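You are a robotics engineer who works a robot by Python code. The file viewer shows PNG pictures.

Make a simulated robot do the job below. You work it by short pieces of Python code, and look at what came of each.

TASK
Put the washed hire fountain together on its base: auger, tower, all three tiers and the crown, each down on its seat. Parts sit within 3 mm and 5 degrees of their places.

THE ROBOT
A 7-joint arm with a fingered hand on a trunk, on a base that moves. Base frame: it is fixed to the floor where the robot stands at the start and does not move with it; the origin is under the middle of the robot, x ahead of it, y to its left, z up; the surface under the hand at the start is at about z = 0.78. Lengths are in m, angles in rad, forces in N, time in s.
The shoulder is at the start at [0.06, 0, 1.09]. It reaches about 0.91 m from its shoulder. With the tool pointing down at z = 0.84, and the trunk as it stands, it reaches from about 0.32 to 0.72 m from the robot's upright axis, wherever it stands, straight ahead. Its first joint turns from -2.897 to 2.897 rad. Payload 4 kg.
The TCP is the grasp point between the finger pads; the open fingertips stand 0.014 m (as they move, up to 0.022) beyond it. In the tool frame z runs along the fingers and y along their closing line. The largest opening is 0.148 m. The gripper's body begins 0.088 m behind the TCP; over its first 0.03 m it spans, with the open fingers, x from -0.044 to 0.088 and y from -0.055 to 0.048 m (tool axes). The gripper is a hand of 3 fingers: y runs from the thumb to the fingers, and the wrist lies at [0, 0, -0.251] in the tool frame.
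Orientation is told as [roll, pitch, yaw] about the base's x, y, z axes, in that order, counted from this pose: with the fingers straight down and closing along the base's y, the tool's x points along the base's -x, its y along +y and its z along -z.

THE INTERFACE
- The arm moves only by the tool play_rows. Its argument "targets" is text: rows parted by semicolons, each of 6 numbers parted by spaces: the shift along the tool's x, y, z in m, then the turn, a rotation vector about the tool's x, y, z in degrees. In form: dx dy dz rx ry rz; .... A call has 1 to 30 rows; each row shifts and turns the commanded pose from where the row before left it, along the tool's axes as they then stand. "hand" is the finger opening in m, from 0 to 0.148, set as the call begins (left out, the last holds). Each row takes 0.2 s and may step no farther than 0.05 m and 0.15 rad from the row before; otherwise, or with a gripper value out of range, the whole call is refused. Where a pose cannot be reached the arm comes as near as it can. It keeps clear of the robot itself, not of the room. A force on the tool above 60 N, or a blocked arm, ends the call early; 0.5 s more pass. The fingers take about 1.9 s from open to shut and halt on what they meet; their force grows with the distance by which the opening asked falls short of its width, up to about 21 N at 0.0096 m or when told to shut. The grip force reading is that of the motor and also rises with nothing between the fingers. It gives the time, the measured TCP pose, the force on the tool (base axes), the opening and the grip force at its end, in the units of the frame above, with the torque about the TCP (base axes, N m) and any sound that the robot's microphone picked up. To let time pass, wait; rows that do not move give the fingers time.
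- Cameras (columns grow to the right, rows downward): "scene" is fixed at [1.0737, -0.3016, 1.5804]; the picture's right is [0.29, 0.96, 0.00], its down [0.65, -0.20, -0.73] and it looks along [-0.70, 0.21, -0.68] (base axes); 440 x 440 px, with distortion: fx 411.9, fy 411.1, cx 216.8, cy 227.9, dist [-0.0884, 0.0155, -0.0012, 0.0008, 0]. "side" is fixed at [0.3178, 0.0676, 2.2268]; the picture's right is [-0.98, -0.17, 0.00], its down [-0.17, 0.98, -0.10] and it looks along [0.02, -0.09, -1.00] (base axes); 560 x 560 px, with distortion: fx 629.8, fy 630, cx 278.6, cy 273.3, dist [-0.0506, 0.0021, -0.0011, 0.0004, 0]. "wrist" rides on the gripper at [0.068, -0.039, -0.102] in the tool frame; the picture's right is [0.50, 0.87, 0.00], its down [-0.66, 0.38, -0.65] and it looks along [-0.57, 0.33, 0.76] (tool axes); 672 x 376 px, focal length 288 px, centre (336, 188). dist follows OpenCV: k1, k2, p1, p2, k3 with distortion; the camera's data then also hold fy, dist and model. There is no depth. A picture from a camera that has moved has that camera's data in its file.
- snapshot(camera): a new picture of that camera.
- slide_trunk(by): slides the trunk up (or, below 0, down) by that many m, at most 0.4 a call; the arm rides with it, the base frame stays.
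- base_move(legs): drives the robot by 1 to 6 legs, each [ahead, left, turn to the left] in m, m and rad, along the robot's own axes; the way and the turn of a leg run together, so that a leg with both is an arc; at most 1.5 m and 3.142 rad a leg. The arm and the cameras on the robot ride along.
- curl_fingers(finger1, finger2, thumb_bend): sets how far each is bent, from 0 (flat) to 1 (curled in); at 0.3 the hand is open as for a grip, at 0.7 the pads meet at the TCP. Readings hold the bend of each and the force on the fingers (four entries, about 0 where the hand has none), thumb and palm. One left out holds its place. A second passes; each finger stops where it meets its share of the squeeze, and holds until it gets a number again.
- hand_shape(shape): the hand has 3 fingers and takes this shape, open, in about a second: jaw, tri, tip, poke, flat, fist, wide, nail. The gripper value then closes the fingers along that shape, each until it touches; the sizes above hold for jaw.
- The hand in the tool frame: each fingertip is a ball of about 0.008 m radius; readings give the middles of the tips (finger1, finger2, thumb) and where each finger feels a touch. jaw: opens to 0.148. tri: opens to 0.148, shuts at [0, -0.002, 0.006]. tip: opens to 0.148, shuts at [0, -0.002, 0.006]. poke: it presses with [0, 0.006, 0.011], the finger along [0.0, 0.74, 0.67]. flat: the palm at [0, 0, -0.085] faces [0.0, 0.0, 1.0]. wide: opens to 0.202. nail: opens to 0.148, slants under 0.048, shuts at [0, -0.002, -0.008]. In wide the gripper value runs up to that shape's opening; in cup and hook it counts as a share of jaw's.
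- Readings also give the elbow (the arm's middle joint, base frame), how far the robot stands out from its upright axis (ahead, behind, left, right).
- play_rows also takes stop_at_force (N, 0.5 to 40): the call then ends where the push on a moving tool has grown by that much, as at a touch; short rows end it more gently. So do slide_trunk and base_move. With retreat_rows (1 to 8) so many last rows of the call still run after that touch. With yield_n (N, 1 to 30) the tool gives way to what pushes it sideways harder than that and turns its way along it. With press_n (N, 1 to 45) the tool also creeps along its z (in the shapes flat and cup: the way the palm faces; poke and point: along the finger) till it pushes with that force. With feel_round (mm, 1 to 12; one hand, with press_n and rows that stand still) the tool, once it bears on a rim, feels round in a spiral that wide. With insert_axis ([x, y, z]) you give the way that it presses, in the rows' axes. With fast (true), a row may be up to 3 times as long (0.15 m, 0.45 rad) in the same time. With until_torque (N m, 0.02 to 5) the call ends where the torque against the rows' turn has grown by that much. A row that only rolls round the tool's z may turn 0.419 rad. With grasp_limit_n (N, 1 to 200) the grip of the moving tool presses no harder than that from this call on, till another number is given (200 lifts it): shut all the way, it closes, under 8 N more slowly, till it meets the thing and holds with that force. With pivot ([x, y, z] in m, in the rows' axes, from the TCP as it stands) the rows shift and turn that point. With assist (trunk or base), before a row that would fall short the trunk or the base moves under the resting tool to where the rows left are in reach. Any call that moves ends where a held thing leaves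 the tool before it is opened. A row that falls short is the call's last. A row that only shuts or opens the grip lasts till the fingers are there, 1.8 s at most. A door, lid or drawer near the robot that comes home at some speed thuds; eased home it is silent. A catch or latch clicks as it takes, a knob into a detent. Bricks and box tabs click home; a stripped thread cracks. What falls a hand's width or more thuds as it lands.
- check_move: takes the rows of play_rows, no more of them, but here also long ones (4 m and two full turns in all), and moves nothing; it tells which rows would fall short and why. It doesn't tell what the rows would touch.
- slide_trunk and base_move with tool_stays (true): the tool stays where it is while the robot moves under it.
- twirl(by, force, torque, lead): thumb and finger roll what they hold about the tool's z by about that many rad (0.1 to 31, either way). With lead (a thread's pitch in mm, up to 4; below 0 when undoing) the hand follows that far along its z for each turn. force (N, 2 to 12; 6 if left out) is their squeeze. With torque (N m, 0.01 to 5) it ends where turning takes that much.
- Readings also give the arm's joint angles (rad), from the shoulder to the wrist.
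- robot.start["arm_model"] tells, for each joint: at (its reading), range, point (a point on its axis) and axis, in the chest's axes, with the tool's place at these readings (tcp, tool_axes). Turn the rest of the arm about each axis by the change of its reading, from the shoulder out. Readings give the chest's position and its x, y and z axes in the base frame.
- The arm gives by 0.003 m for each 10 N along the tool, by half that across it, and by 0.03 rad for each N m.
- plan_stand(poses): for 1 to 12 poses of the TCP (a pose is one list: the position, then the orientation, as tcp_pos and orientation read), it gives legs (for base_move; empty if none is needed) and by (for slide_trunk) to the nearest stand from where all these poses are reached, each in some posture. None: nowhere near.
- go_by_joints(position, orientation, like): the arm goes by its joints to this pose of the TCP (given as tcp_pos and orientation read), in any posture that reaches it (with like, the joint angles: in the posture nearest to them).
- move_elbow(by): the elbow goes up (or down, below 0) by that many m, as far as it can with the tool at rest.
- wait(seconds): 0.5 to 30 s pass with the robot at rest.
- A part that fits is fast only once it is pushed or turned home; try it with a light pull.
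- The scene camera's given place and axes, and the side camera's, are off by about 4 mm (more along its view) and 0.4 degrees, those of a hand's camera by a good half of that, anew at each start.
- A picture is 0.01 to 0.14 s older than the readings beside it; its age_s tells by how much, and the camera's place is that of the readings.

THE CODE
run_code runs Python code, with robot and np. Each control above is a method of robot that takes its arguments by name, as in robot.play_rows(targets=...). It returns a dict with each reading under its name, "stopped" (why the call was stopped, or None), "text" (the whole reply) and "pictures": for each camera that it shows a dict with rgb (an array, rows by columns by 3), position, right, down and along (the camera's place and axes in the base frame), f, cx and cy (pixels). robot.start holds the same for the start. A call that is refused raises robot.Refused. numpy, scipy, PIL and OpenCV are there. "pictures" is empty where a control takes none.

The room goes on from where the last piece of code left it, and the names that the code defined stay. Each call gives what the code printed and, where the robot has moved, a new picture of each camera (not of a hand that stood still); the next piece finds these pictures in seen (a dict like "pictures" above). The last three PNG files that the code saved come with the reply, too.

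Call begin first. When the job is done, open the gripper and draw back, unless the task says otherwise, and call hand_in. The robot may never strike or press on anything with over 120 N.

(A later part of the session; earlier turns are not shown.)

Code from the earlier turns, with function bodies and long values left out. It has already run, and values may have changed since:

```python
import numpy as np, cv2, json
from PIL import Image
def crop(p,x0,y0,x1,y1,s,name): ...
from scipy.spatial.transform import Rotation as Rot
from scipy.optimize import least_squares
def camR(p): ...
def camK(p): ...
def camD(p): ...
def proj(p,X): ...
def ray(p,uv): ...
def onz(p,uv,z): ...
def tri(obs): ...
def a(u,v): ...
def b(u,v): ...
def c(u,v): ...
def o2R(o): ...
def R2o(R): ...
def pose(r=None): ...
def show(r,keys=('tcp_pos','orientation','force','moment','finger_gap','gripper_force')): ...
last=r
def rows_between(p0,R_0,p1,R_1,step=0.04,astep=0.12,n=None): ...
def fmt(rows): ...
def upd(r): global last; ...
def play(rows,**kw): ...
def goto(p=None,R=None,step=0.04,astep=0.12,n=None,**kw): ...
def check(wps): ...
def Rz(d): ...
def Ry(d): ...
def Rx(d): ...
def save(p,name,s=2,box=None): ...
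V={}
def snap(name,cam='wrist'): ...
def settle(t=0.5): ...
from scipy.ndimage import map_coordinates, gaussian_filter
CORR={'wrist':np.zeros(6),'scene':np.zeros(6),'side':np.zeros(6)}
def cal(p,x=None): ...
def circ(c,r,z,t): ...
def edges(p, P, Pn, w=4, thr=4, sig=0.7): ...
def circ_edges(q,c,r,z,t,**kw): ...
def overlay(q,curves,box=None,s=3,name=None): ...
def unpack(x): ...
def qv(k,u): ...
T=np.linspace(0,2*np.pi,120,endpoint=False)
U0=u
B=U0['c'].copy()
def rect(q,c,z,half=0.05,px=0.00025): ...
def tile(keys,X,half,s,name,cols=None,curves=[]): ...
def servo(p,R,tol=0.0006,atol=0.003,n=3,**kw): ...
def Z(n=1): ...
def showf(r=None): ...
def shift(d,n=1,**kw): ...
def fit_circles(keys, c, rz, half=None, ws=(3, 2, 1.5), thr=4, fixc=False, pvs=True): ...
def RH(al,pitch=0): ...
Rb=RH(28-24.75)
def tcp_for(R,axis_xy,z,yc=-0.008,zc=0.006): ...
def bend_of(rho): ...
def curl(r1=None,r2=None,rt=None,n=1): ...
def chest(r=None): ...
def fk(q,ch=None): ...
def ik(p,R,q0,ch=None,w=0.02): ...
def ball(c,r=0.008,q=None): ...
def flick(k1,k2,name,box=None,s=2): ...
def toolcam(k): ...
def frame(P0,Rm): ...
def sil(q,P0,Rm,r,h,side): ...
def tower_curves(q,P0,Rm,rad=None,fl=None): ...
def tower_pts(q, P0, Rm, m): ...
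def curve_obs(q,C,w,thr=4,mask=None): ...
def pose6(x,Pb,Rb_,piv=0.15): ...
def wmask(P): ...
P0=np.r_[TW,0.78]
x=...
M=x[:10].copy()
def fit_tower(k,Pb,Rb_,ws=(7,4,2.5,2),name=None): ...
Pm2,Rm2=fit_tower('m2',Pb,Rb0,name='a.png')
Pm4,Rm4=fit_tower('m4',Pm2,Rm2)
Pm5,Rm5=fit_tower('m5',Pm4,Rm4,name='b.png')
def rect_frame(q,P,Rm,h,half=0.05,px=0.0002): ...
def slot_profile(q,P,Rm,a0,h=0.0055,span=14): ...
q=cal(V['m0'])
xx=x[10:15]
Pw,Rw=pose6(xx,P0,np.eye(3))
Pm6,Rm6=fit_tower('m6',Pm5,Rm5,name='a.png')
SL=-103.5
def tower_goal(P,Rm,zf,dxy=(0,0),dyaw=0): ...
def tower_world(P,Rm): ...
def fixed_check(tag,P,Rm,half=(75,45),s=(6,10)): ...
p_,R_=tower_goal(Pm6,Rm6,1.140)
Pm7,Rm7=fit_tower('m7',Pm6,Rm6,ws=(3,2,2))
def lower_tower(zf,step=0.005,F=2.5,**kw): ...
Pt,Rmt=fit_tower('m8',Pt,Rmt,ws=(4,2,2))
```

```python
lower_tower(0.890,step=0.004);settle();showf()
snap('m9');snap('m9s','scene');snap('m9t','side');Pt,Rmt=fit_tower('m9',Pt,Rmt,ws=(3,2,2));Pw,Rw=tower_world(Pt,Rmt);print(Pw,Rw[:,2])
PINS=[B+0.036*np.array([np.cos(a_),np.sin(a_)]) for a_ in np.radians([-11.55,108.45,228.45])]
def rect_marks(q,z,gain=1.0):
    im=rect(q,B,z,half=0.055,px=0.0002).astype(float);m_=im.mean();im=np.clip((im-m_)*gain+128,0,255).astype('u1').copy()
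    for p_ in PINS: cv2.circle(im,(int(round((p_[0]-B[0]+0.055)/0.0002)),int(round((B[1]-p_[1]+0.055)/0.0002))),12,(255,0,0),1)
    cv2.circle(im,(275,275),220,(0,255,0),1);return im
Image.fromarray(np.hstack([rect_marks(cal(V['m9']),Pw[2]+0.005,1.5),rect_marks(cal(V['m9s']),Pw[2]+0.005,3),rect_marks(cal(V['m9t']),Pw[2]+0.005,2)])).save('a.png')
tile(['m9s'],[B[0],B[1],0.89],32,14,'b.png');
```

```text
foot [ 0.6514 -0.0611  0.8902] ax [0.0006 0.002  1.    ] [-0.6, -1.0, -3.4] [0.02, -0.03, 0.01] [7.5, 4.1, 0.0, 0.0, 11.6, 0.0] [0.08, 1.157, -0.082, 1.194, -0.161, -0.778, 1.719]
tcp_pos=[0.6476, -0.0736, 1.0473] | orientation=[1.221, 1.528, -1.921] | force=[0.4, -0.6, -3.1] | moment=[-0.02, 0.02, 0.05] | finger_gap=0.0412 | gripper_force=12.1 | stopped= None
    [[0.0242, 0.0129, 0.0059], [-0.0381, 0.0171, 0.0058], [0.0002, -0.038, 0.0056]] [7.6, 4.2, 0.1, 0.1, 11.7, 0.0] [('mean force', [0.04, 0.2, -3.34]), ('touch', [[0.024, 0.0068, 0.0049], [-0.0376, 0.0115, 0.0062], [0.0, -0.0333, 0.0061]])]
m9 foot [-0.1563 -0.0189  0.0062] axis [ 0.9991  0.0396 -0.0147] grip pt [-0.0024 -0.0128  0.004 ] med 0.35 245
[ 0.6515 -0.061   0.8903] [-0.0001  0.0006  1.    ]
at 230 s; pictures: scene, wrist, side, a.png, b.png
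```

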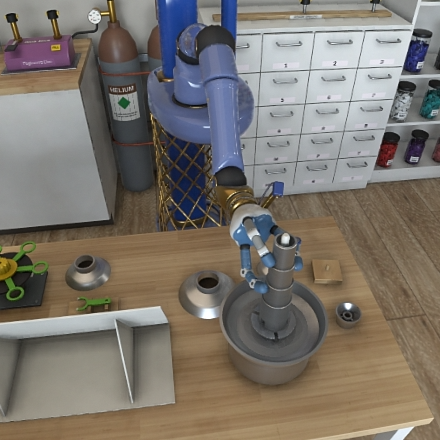

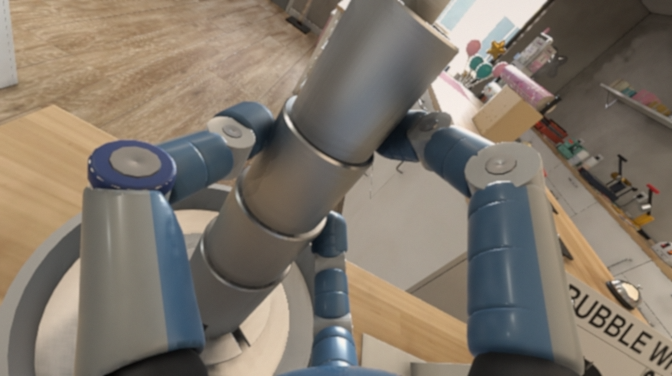

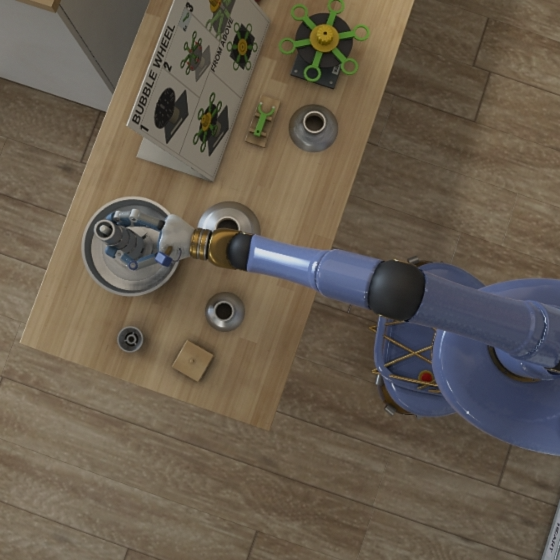

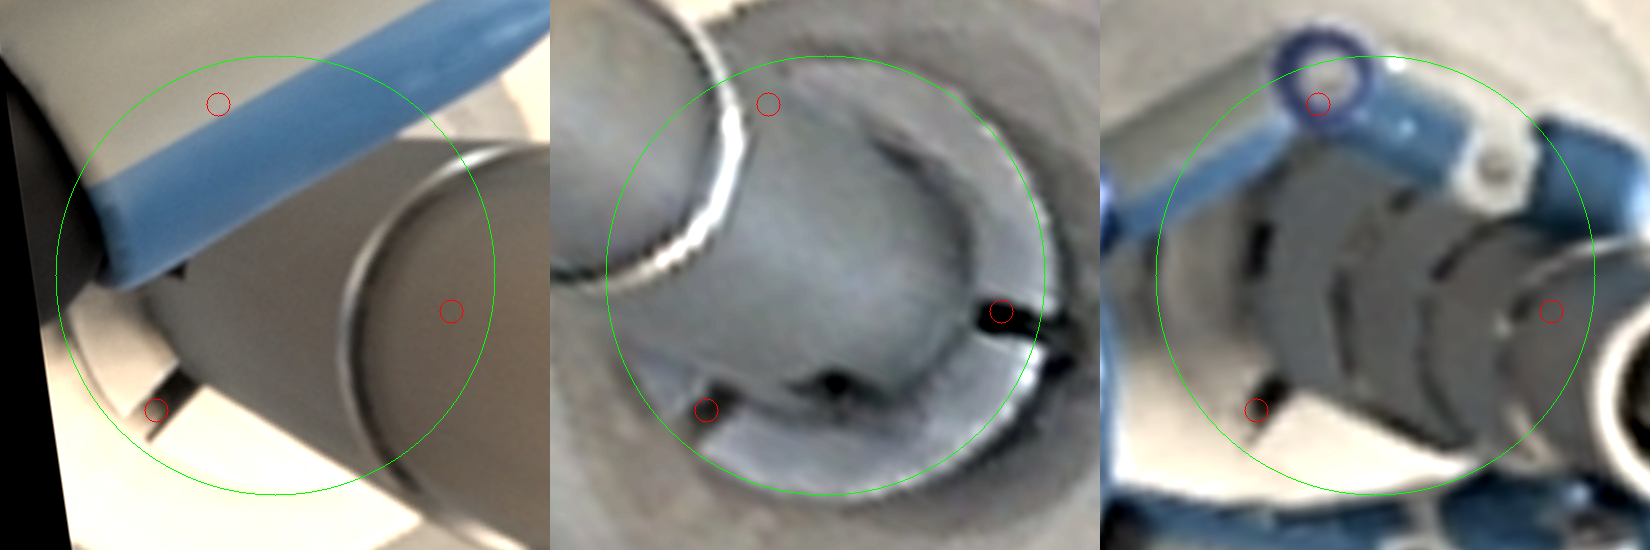

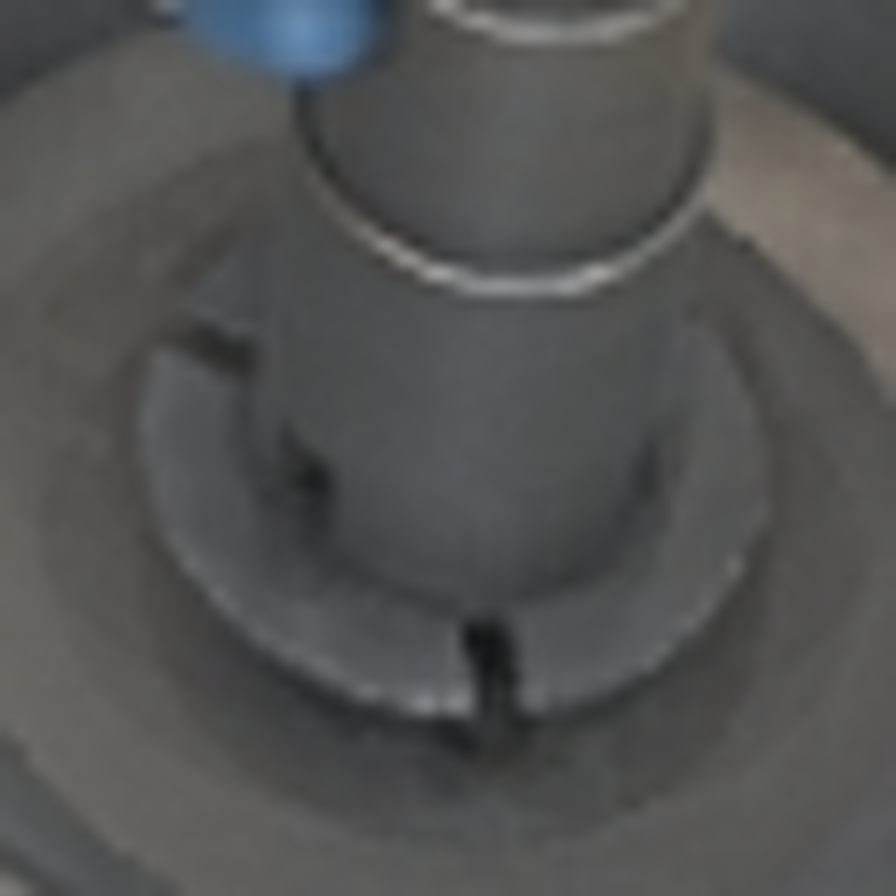

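```python
def move_about(Pworld,d=(0,0,0),rv=(0,0,0),n=1,**kw):
    p,R=pose();dR=Rot.from_rotvec(np.radians(rv)).as_matrix()
    return play(rows_between(p,R,Pworld+dR@(p-Pworld)+np.array(d),dR@R,n=n),**kw)
move_about(Pw,(-0.0003,0.0007,0),(0,0,0.7))
for i in range(4):
    r=shift([0,0,-0.006],6,stop_at_force=2.5);print(tower_world(Pt,Rmt)[0],r['force'],r['moment'],r['finger forces'])
    if r['stopped']:break
settle();showf();snap('m10');Pt2,Rmt2=fit_tower('m10',Pt,Rmt,ws=(4,2,2));Pw,Rw=tower_world(Pt2,Rmt2);print(Pw,Rw[:,2])
snap('m10s','scene');tile(['m10s'],[B[0],B[1],0.885],32,14,'b.png');save(V['m10'],'a.png',6,(170,260,330,376))
```

```text
[ 0.6523 -0.0611  0.8854] [-0.6, 0.7, -2.5] [-0.02, 0.02, -0.02] [7.7, 4.0, 0.0, 0.0, 11.8, 0.0]
STOPPED stopped in row 3: the force on the tool changed by as much as was asked; the commanded pose now lies on the row's line, as far along as the tool got
[ 0.652  -0.0616  0.8846] [0.8, -1.1, -1.8] [-0.02, 0.0, -0.01] [7.6, 4.5, 0.0, 0.0, 11.5, 0.1]
tcp_pos=[0.6482, -0.0741, 1.0416] | orientation=[1.222, 1.527, -1.91] | force=[0.2, 0.1, -0.9] | moment=[-0.01, 0.02, 0.04] | finger_gap=0.0416 | gripper_force=12.2 | stopped= None
    [[0.0242, 0.0129, 0.0059], [-0.0381, 0.0171, 0.0058], [0.0002, -0.038, 0.0056]] [7.6, 4.5, 0.0, 0.0, 11.6, 0.0] [('mean force', [0.42, -0.5, -0.67]), ('touch', [[0.0234, 0.0069, 0.0056], [-0.0382, 0.0112, 0.0068], [-0.0007, -0.0326, 0.0066]])]
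m10 foot [-0.1559 -0.0189  0.0067] axis [ 0.9991  0.0394 -0.0176] grip pt [-0.0021 -0.0128  0.004 ] med 0.28 254
[ 0.6525 -0.0616  0.8849] [-0.0026  0.0017  1.    ]
at 234 s; pictures: scene, wrist, side, b.png, a.png
```

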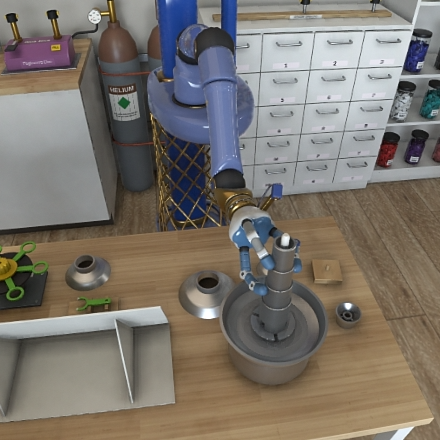

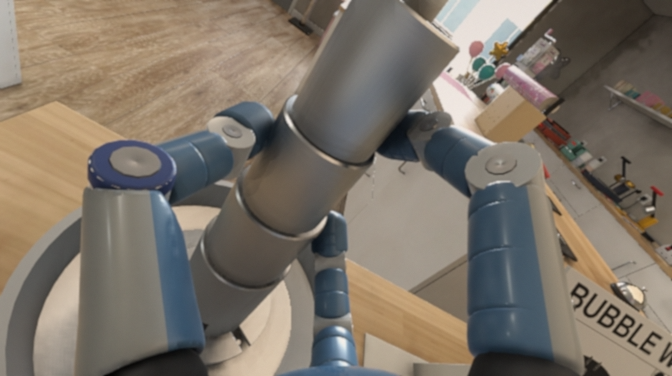

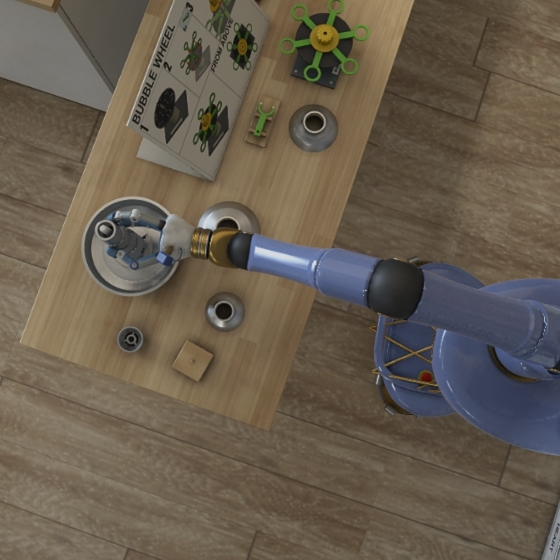

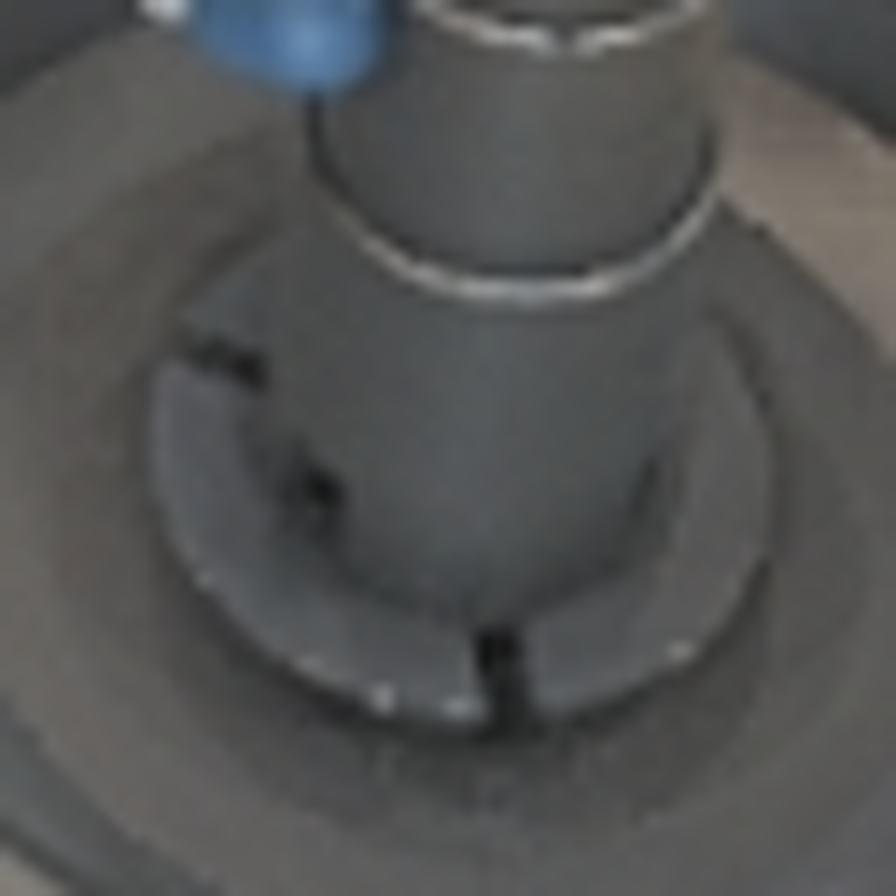

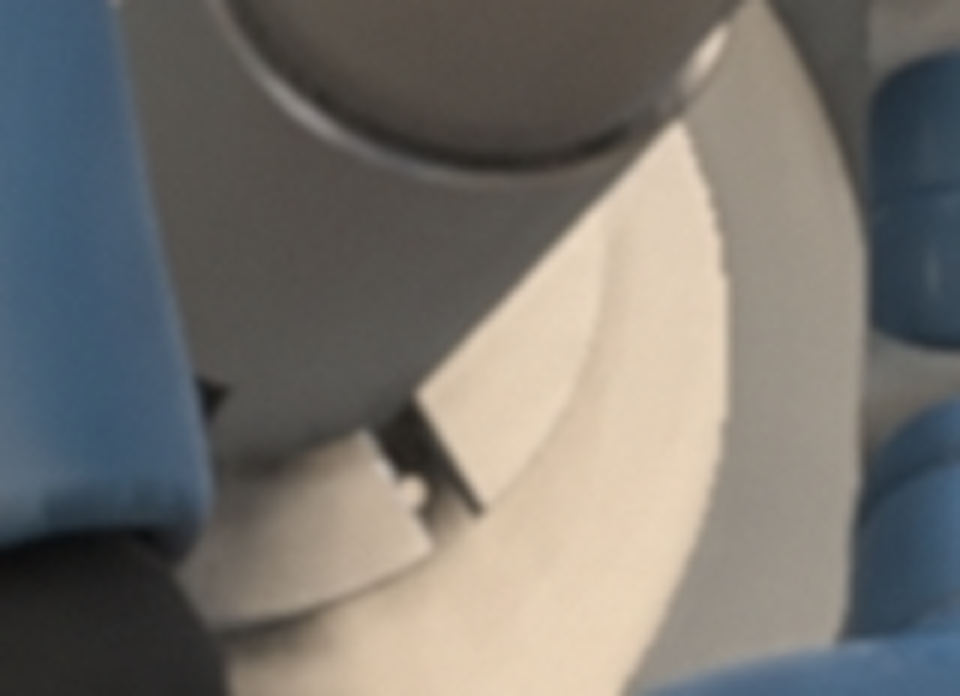

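```python
shift([0,0,0.0008]);move_about(Pw,(0.0007,-0.0002,0),(0,0,-0.5))
for i in range(4):
    r=shift([0,0,-0.006],8,stop_at_force=4);print(tower_world(Pt,Rmt)[0],r['force'],r['moment'],r['finger forces'])
    if r['stopped']:break
settle(1);showf();snap('m11');Pt2,Rmt2=fit_tower('m11',Pt,Rmt,ws=(4,2,2));Pw,Rw=tower_world(Pt2,Rmt2);print(Pw,Rw[:,2])
snap('m11s','scene');tile(['m11s'],[B[0],B[1],0.885],32,14,'b.png');save(V['m11'],'a.png',6,(170,260,330,376))
```

```text
STOPPED stopped in row 5: the force on the tool changed by as much as was asked; the commanded pose now lies on the row's line, as far along as the tool got
[ 0.6527 -0.0617  0.8851] [-0.1, -1.3, -1.7] [-0.01, 0.02, -0.01] [7.3, 4.4, 0.0, 0.0, 11.3, 0.0]
tcp_pos=[0.6492, -0.0743, 1.0422] | orientation=[1.176, 1.526, -1.967] | force=[0.1, -1.1, -1.3] | moment=[0.02, -0.01, 0.04] | finger_gap=0.0417 | gripper_force=11.8 | stopped= None
    [[0.024, 0.0128, 0.005], [-0.0381, 0.0171, 0.0058], [0.0002, -0.038, 0.0056]] [7.4, 4.4, 0.1, 0.0, 11.4, 0.0] [('mean force', [0.3, -0.5, -1.62]), ('touch', [[0.0241, 0.007, 0.0051], [-0.0377, 0.0114, 0.0059], [-0.0003, -0.0328, 0.006]])]
m11 foot [-0.156  -0.0187  0.0058] axis [ 0.9992  0.0382 -0.0116] grip pt [-0.0021 -0.0128  0.004 ] med 0.32 251
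[ 0.6523 -0.0621  0.8855] [0.0056 0.0031 1.    ]
at 237 s; pictures: scene, wrist, side, b.png, a.png
```

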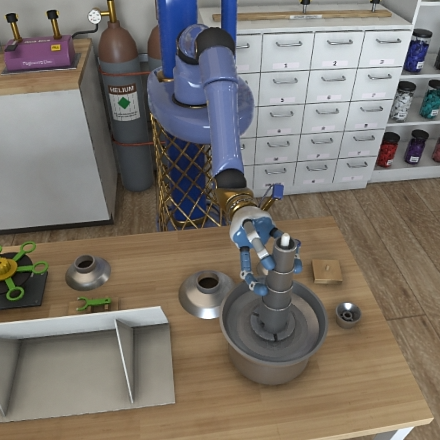

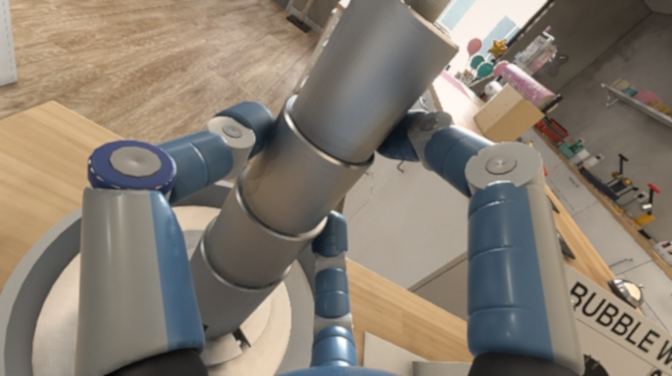

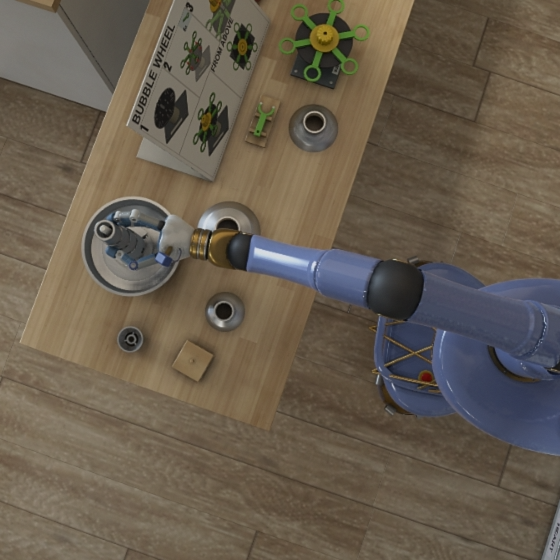

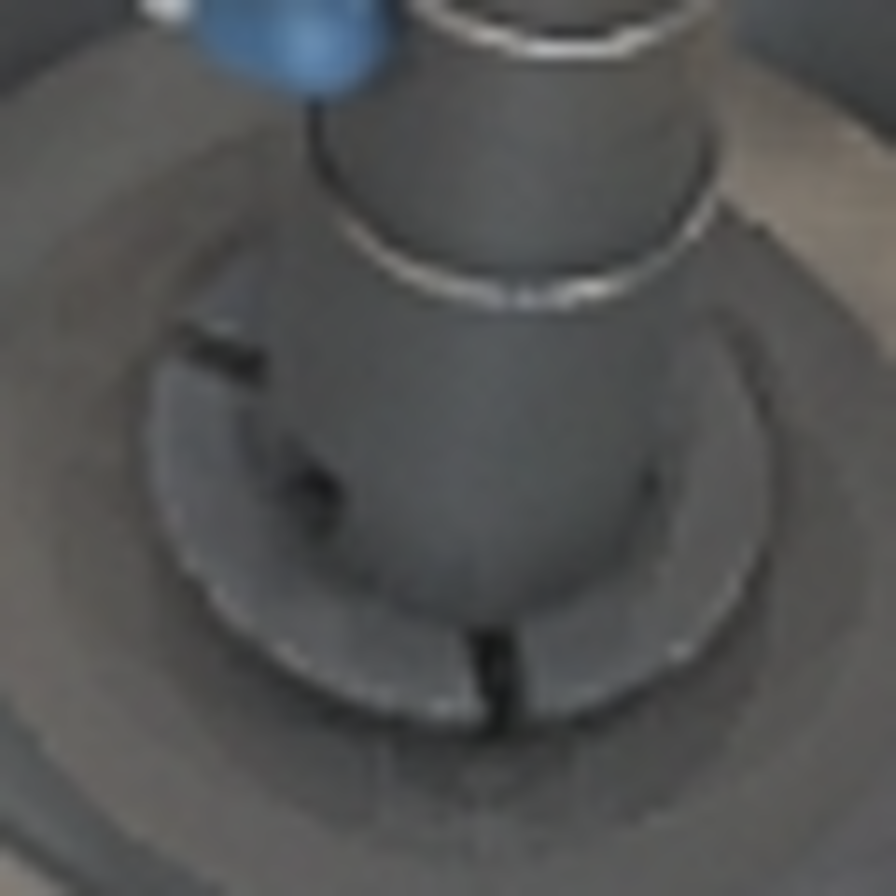

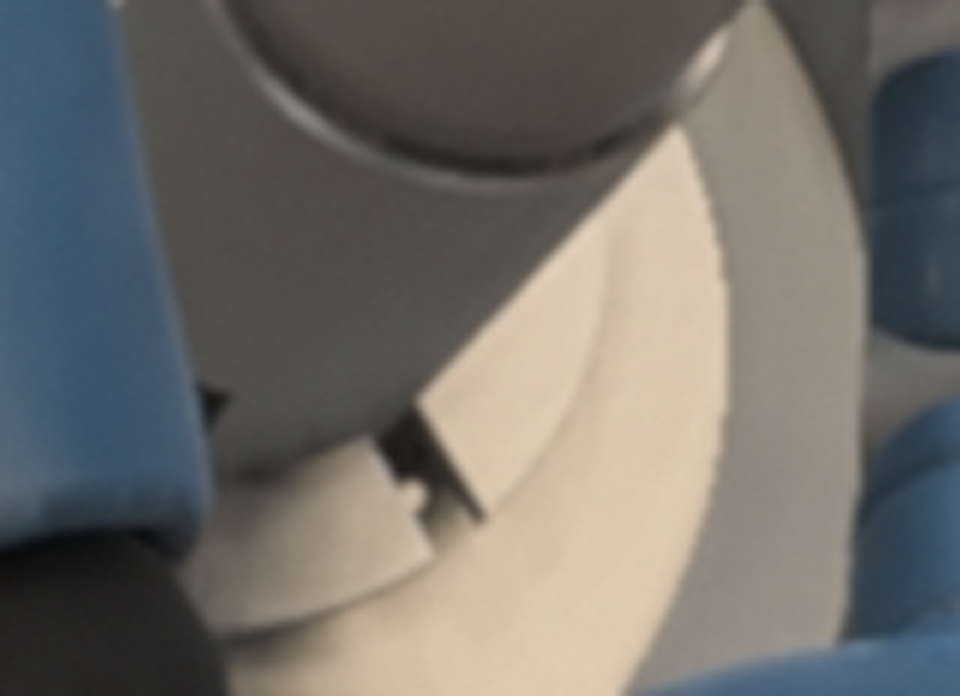

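```python
shift([0,0,0.0035],2);settle();showf()
def avgsnap(name,cam,n=4):
    ims=[]
    for i in range(n): p=snap(name,cam);ims.append(p['rgb'].astype(float))
    p['rgb']=np.mean(ims,0).round().astype('u1');return p
avgsnap('n0','wrist',3);avgsnap('n0s','scene',3);avgsnap('n0t','side',2)
BRZ=U0['rz']
def fit_view_to_bowl(k,mask=None,ws=(3,2,1.5),js=(0,1,2),name=None):
    p=V[k];x=np.zeros(6);sg=np.r_[[.001]*3,[.0012]*3] if p['cam']=='wrist' else np.r_[[.002]*3,[.002]*3]
    for w in ws:
        q=cal(p,CORR[p['cam']]+x);obs=[]
        for j in js:
            t,E,N=circ_edges(q,B,*BRZ[j],np.linspace(0,2*np.pi,240,endpoint=False),w=w,thr=3)
            if mask is not None: m_=mask(E);t,E,N=t[m_],E[m_],N[m_]
            if len(t): obs.append((j,t,E,N))
        def res(x):
            q=cal(p,CORR[p['cam']]+x)
            return np.concatenate([((proj(q,circ(B,*BRZ[j],t))-E)*N).sum(1) for j,t,E,N in obs]+[x/sg])
        s=least_squares(res,x,loss='cauchy',f_scale=0.5,x_scale=0.001);x=s.x
    print(k,'view fix',x,len(s.fun),np.median(np.abs(s.fun)).round(2));return cal(p,CORR[p['cam']]+x)
mk=lambda E:((E[:,0]<76)|((E[:,0]>255)&(E[:,0]<312)&(E[:,1]>285)))&(E[:,1]<370)
qw=fit_view_to_bowl('n0',mk);qs=fit_view_to_bowl('n0s')
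Pt,Rmt=fit_tower('n0',Pt,Rmt,ws=(3,2,2));Pw,Rw=tower_world(Pt,Rmt);print('by readings',Pw,Rw[:,2])
qt=toolcam('n0');Rtw=camR(qw).T@camR(qt);Pw2=qw['position']+Rtw@(Pt-qt['position']);print('by bowl',Pw2,Rtw@Rmt[:,2],B)
overlay(qw,[circ(B,*rz,T) for rz in BRZ[:3]]+[circ(Pw2,0.044,Pw2[2]+0.0064,T)]+[circ(PINS[2],0.0012,0.887,T[::10])],box=(0,190,340,376),s=4,name='a.png')
def rect_marks(q,z,gain=1.0,R_=0.044):
    im=rect(q,B,z,half=0.05,px=0.000125).astype(float);m_=np.median(im);im=np.clip((im-m_)*gain+128,0,255).astype('u1').copy()
    for p_ in PINS: cv2.circle(im,(int(round((p_[0]-B[0]+0.05)/0.000125)),int(round((B[1]-p_[1]+0.05)/0.000125))),20,(255,0,0),1)
    cv2.circle(im,(400,400),int(R_/0.000125),(0,255,0),1);return im
Image.fromarray(np.hstack([rect_marks(qw,Pw2[2]+0.0064,1.5),rect_marks(qs,Pw2[2]+0.0064,3.5)])).save('b.png')
Image.fromarray(np.hstack([rect_marks(qw,0.887,1.5),rect_marks(fit_view_to_bowl('s6'),0.884,3.5)])).save('c.png')
```

```text
tcp_pos=[0.6486, -0.0727, 1.0436] | orientation=[1.179, 1.525, -1.965] | force=[-0.8, 0.3, -3.2] | moment=[-0.07, 0.01, 0.01] | finger_gap=0.0413 | gripper_force=11.8 | stopped= None
    [[0.0243, 0.0126, 0.0049], [-0.0381, 0.0171, 0.0058], [0.0002, -0.038, 0.0056]] [7.3, 4.4, 0.0, 0.1, 11.6, 0.0] [('mean force', [0.36, 0.15, -3.71]), ('touch', [[0.0242, 0.0063, 0.0052], [-0.0383, 0.0104, 0.0065], [0.0011, -0.0331, 0.0064]])]
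n0 view fix [ 0.      0.0011 -0.0003 -0.0002 -0.0002  0.    ] 121 0.17
n0s view fix [ 0.0006 -0.0002 -0.0023  0.0003  0.0001  0.0048] 514 0.2
n0 foot [-0.1563 -0.0187  0.0062] axis [ 0.9992  0.0378 -0.0144] grip pt [-0.0024 -0.0129  0.004 ] med 0.32 246
by readings [ 0.6521 -0.0607  0.8866] [0.0031 0.0045 1.    ]
by bowl [ 0.6526 -0.0618  0.8863] [0.0028 0.0058 1.    ] [ 0.6523 -0.0618]
s6 view fix [ 0.0001 -0.0002 -0.0022 -0.     -0.0003  0.0005] 527 0.21
at 238 s; pictures: scene, wrist, side, a.png, b.png, c.png
```

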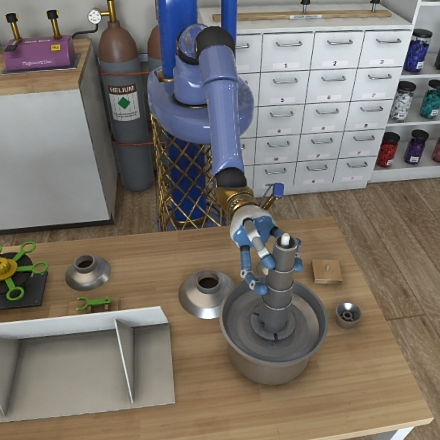

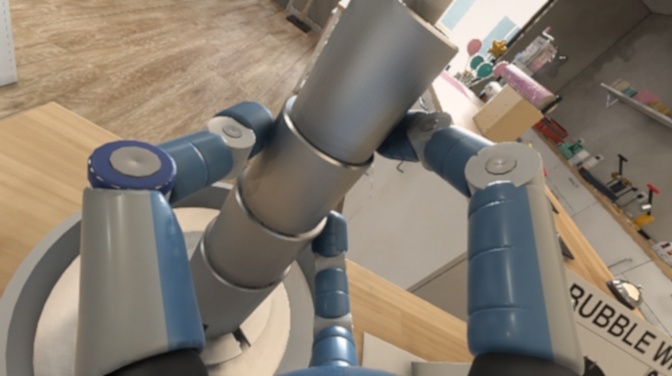

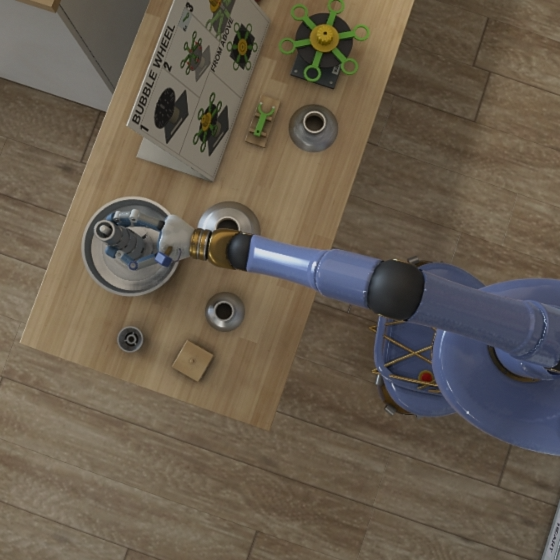

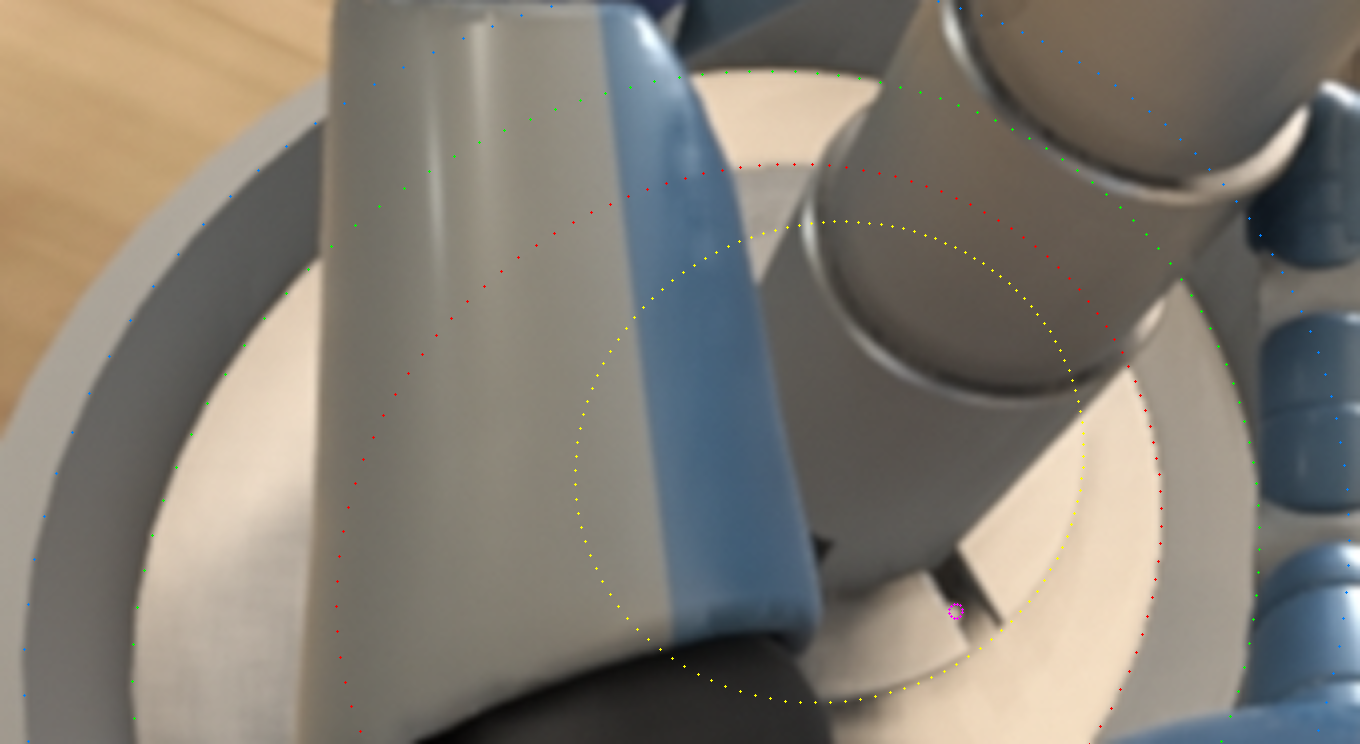

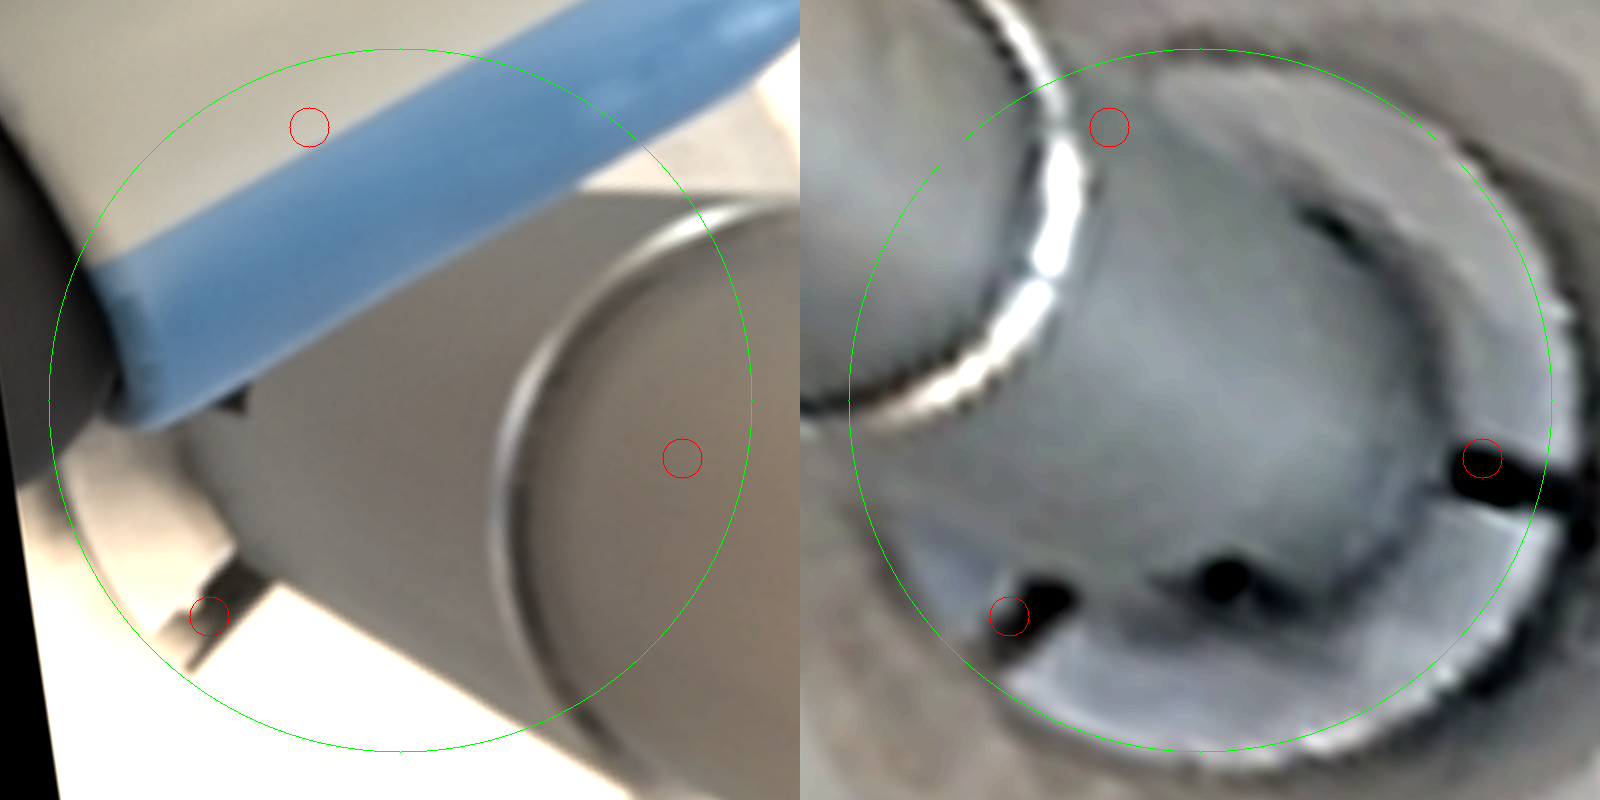

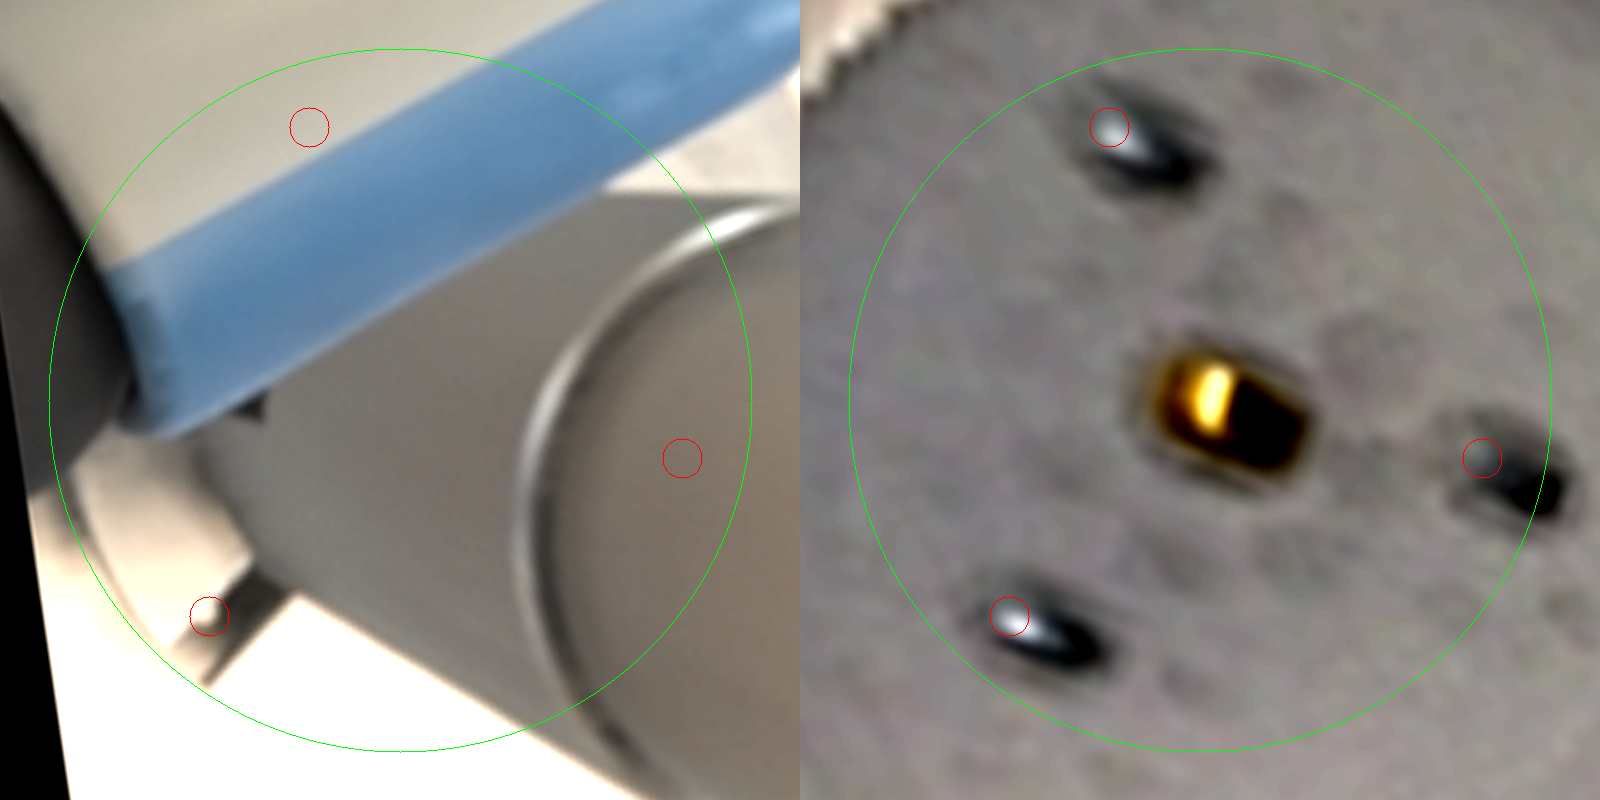

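```python
shift([0,0,0.001])
move_about(Pw2,(-0.0018,0.0008,0),(0.2,-0.15,2.2),n=3);settle();showf()
def flange_view(tag,dz=0.005):
    global Pt,Rmt
    avgsnap(tag,'wrist',2);avgsnap(tag+'s','scene',3)
    qw=fit_view_to_bowl(tag,mk);qs=fit_view_to_bowl(tag+'s')
    Pt,Rmt=fit_tower(tag,Pt,Rmt,ws=(3,2,2));qt=toolcam(tag);Rtw=camR(qw).T@camR(qt);Pw2=qw['position']+Rtw@(Pt-qt['position']);print('by bowl',Pw2,Rtw@Rmt[:,2],B)
    Image.fromarray(np.hstack([rect_marks(qw,Pw2[2]+dz,1.5),rect_marks(qs,Pw2[2]+dz,3.5)])).save('b.png');return Pw2
Pw2=flange_view('n1')
```

```text
tcp_pos=[0.6474, -0.074, 1.0444] | orientation=[1.246, 1.529, -1.857] | force=[-0.6, -0.2, -3.6] | moment=[-0.05, -0.02, -0.02] | finger_gap=0.0413 | gripper_force=11.7 | stopped= None
    [[0.0243, 0.0126, 0.0049], [-0.0381, 0.0171, 0.0058], [0.0002, -0.038, 0.0056]] [7.3, 4.5, 0.1, 0.0, 11.7, 0.0] [('mean force', [0.09, -0.26, -3.33]), ('touch', [[0.025, 0.0074, 0.0048], [-0.0388, 0.0105, 0.0054], [-0.0001, -0.0334, 0.0058]])]
n1 view fix [-0.0001  0.0019  0.     -0.0001 -0.0002  0.0001] 122 0.14
n1s view fix [ 0.0006 -0.0001 -0.0027  0.0008  0.0002  0.0057] 509 0.21
n1 foot [-0.1563 -0.0188  0.0064] axis [ 0.9991  0.0383 -0.0158] grip pt [-0.0024 -0.0129  0.0039] med 0.34 239
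by bowl [ 0.6513 -0.0619  0.887 ] [-0.0026  0.0037  1.    ] [ 0.6523 -0.0618]
at 240 s; pictures: scene, wrist, side, b.png
```

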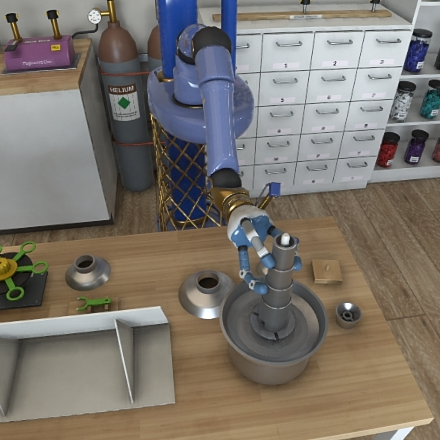

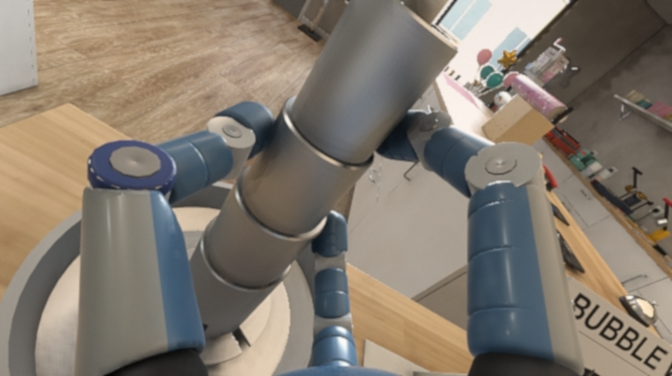

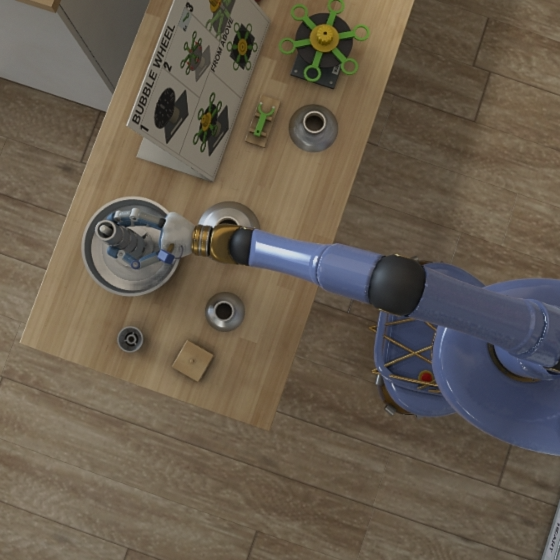

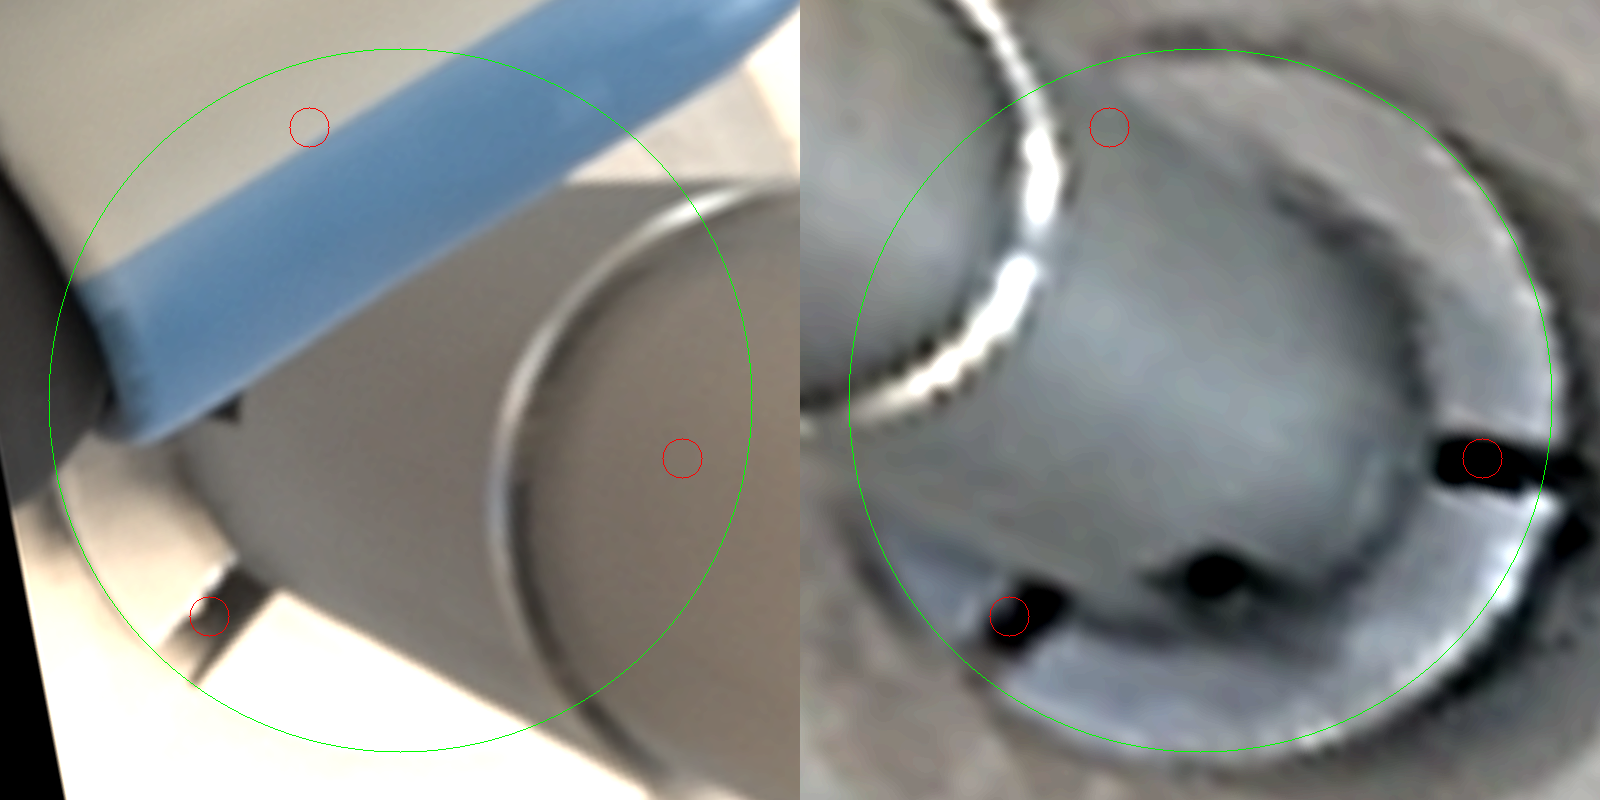

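```python
shift([-0.0006,0.0008,0]);settle()
for i in range(4):
    r=shift([0,0,-0.006],6,stop_at_force=4);print(tower_world(Pt,Rmt)[0],r['force'],r['moment'],r['finger forces'])
    if r['stopped']:break
settle(1);showf();Pw2=flange_view('n2');save(V['n2'],'a.png',6,(170,260,330,376))
```

```text
[ 0.6494 -0.0613  0.8817] [1.0, -0.5, -2.6] [-0.06, 0.0, -0.02] [7.4, 4.3, 0.0, 0.0, 11.7, 0.0]
[ 0.6501 -0.0612  0.8762] [0.1, 0.4, -3.7] [0.0, 0.04, 0.0] [7.4, 4.2, 0.0, 0.1, 11.8, 0.0]
[ 0.6513 -0.0613  0.8714] [0.2, 0.1, -2.5] [-0.01, 0.02, 0.01] [7.6, 3.9, 0.1, 0.1, 11.7, 0.1]
STOPPED stopped in row 4: the force on the tool changed by as much as was asked; the commanded pose now lies on the row's line, as far along as the tool got
[ 0.6495 -0.0608  0.8713] [0.5, -0.4, -0.4] [0.01, 0.01, -0.02] [7.2, 4.3, 0.0, 0.0, 11.3, 0.0]
tcp_pos=[0.6453, -0.0734, 1.0285] | orientation=[1.254, 1.528, -1.847] | force=[1.2, 0.1, -1.6] | moment=[-0.02, 0.02, -0.02] | finger_gap=0.0417 | gripper_force=11.1 | stopped= None
    [[0.0238, 0.0129, 0.0057], [-0.0381, 0.0171, 0.0058], [0.0002, -0.0391, 0.0054]] [7.0, 4.4, 0.0, 0.1, 11.3, 0.0] [('mean force', [0.5, -0.31, -1.07]), ('touch', [[0.0242, 0.0077, 0.0052], [-0.0369, 0.011, 0.006], [0.0001, -0.0334, 0.0062]])]
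n2 view fix [-0.0013  0.0009  0.0008 -0.0001 -0.0001  0.    ] 109 0.16
n2s view fix [ 0.0002  0.     -0.0015 -0.0003 -0.0003  0.0006] 533 0.19
n2 foot [-0.156  -0.0186  0.0068] axis [ 0.9991  0.0373 -0.0179] grip pt [-0.0021 -0.0129  0.0041] med 0.35 239
by bowl [ 0.6509 -0.0617  0.8704] [-0.005   0.0013  1.    ] [ 0.6523 -0.0618]
at 248 s; pictures: scene, wrist, side, b.png, a.png
```

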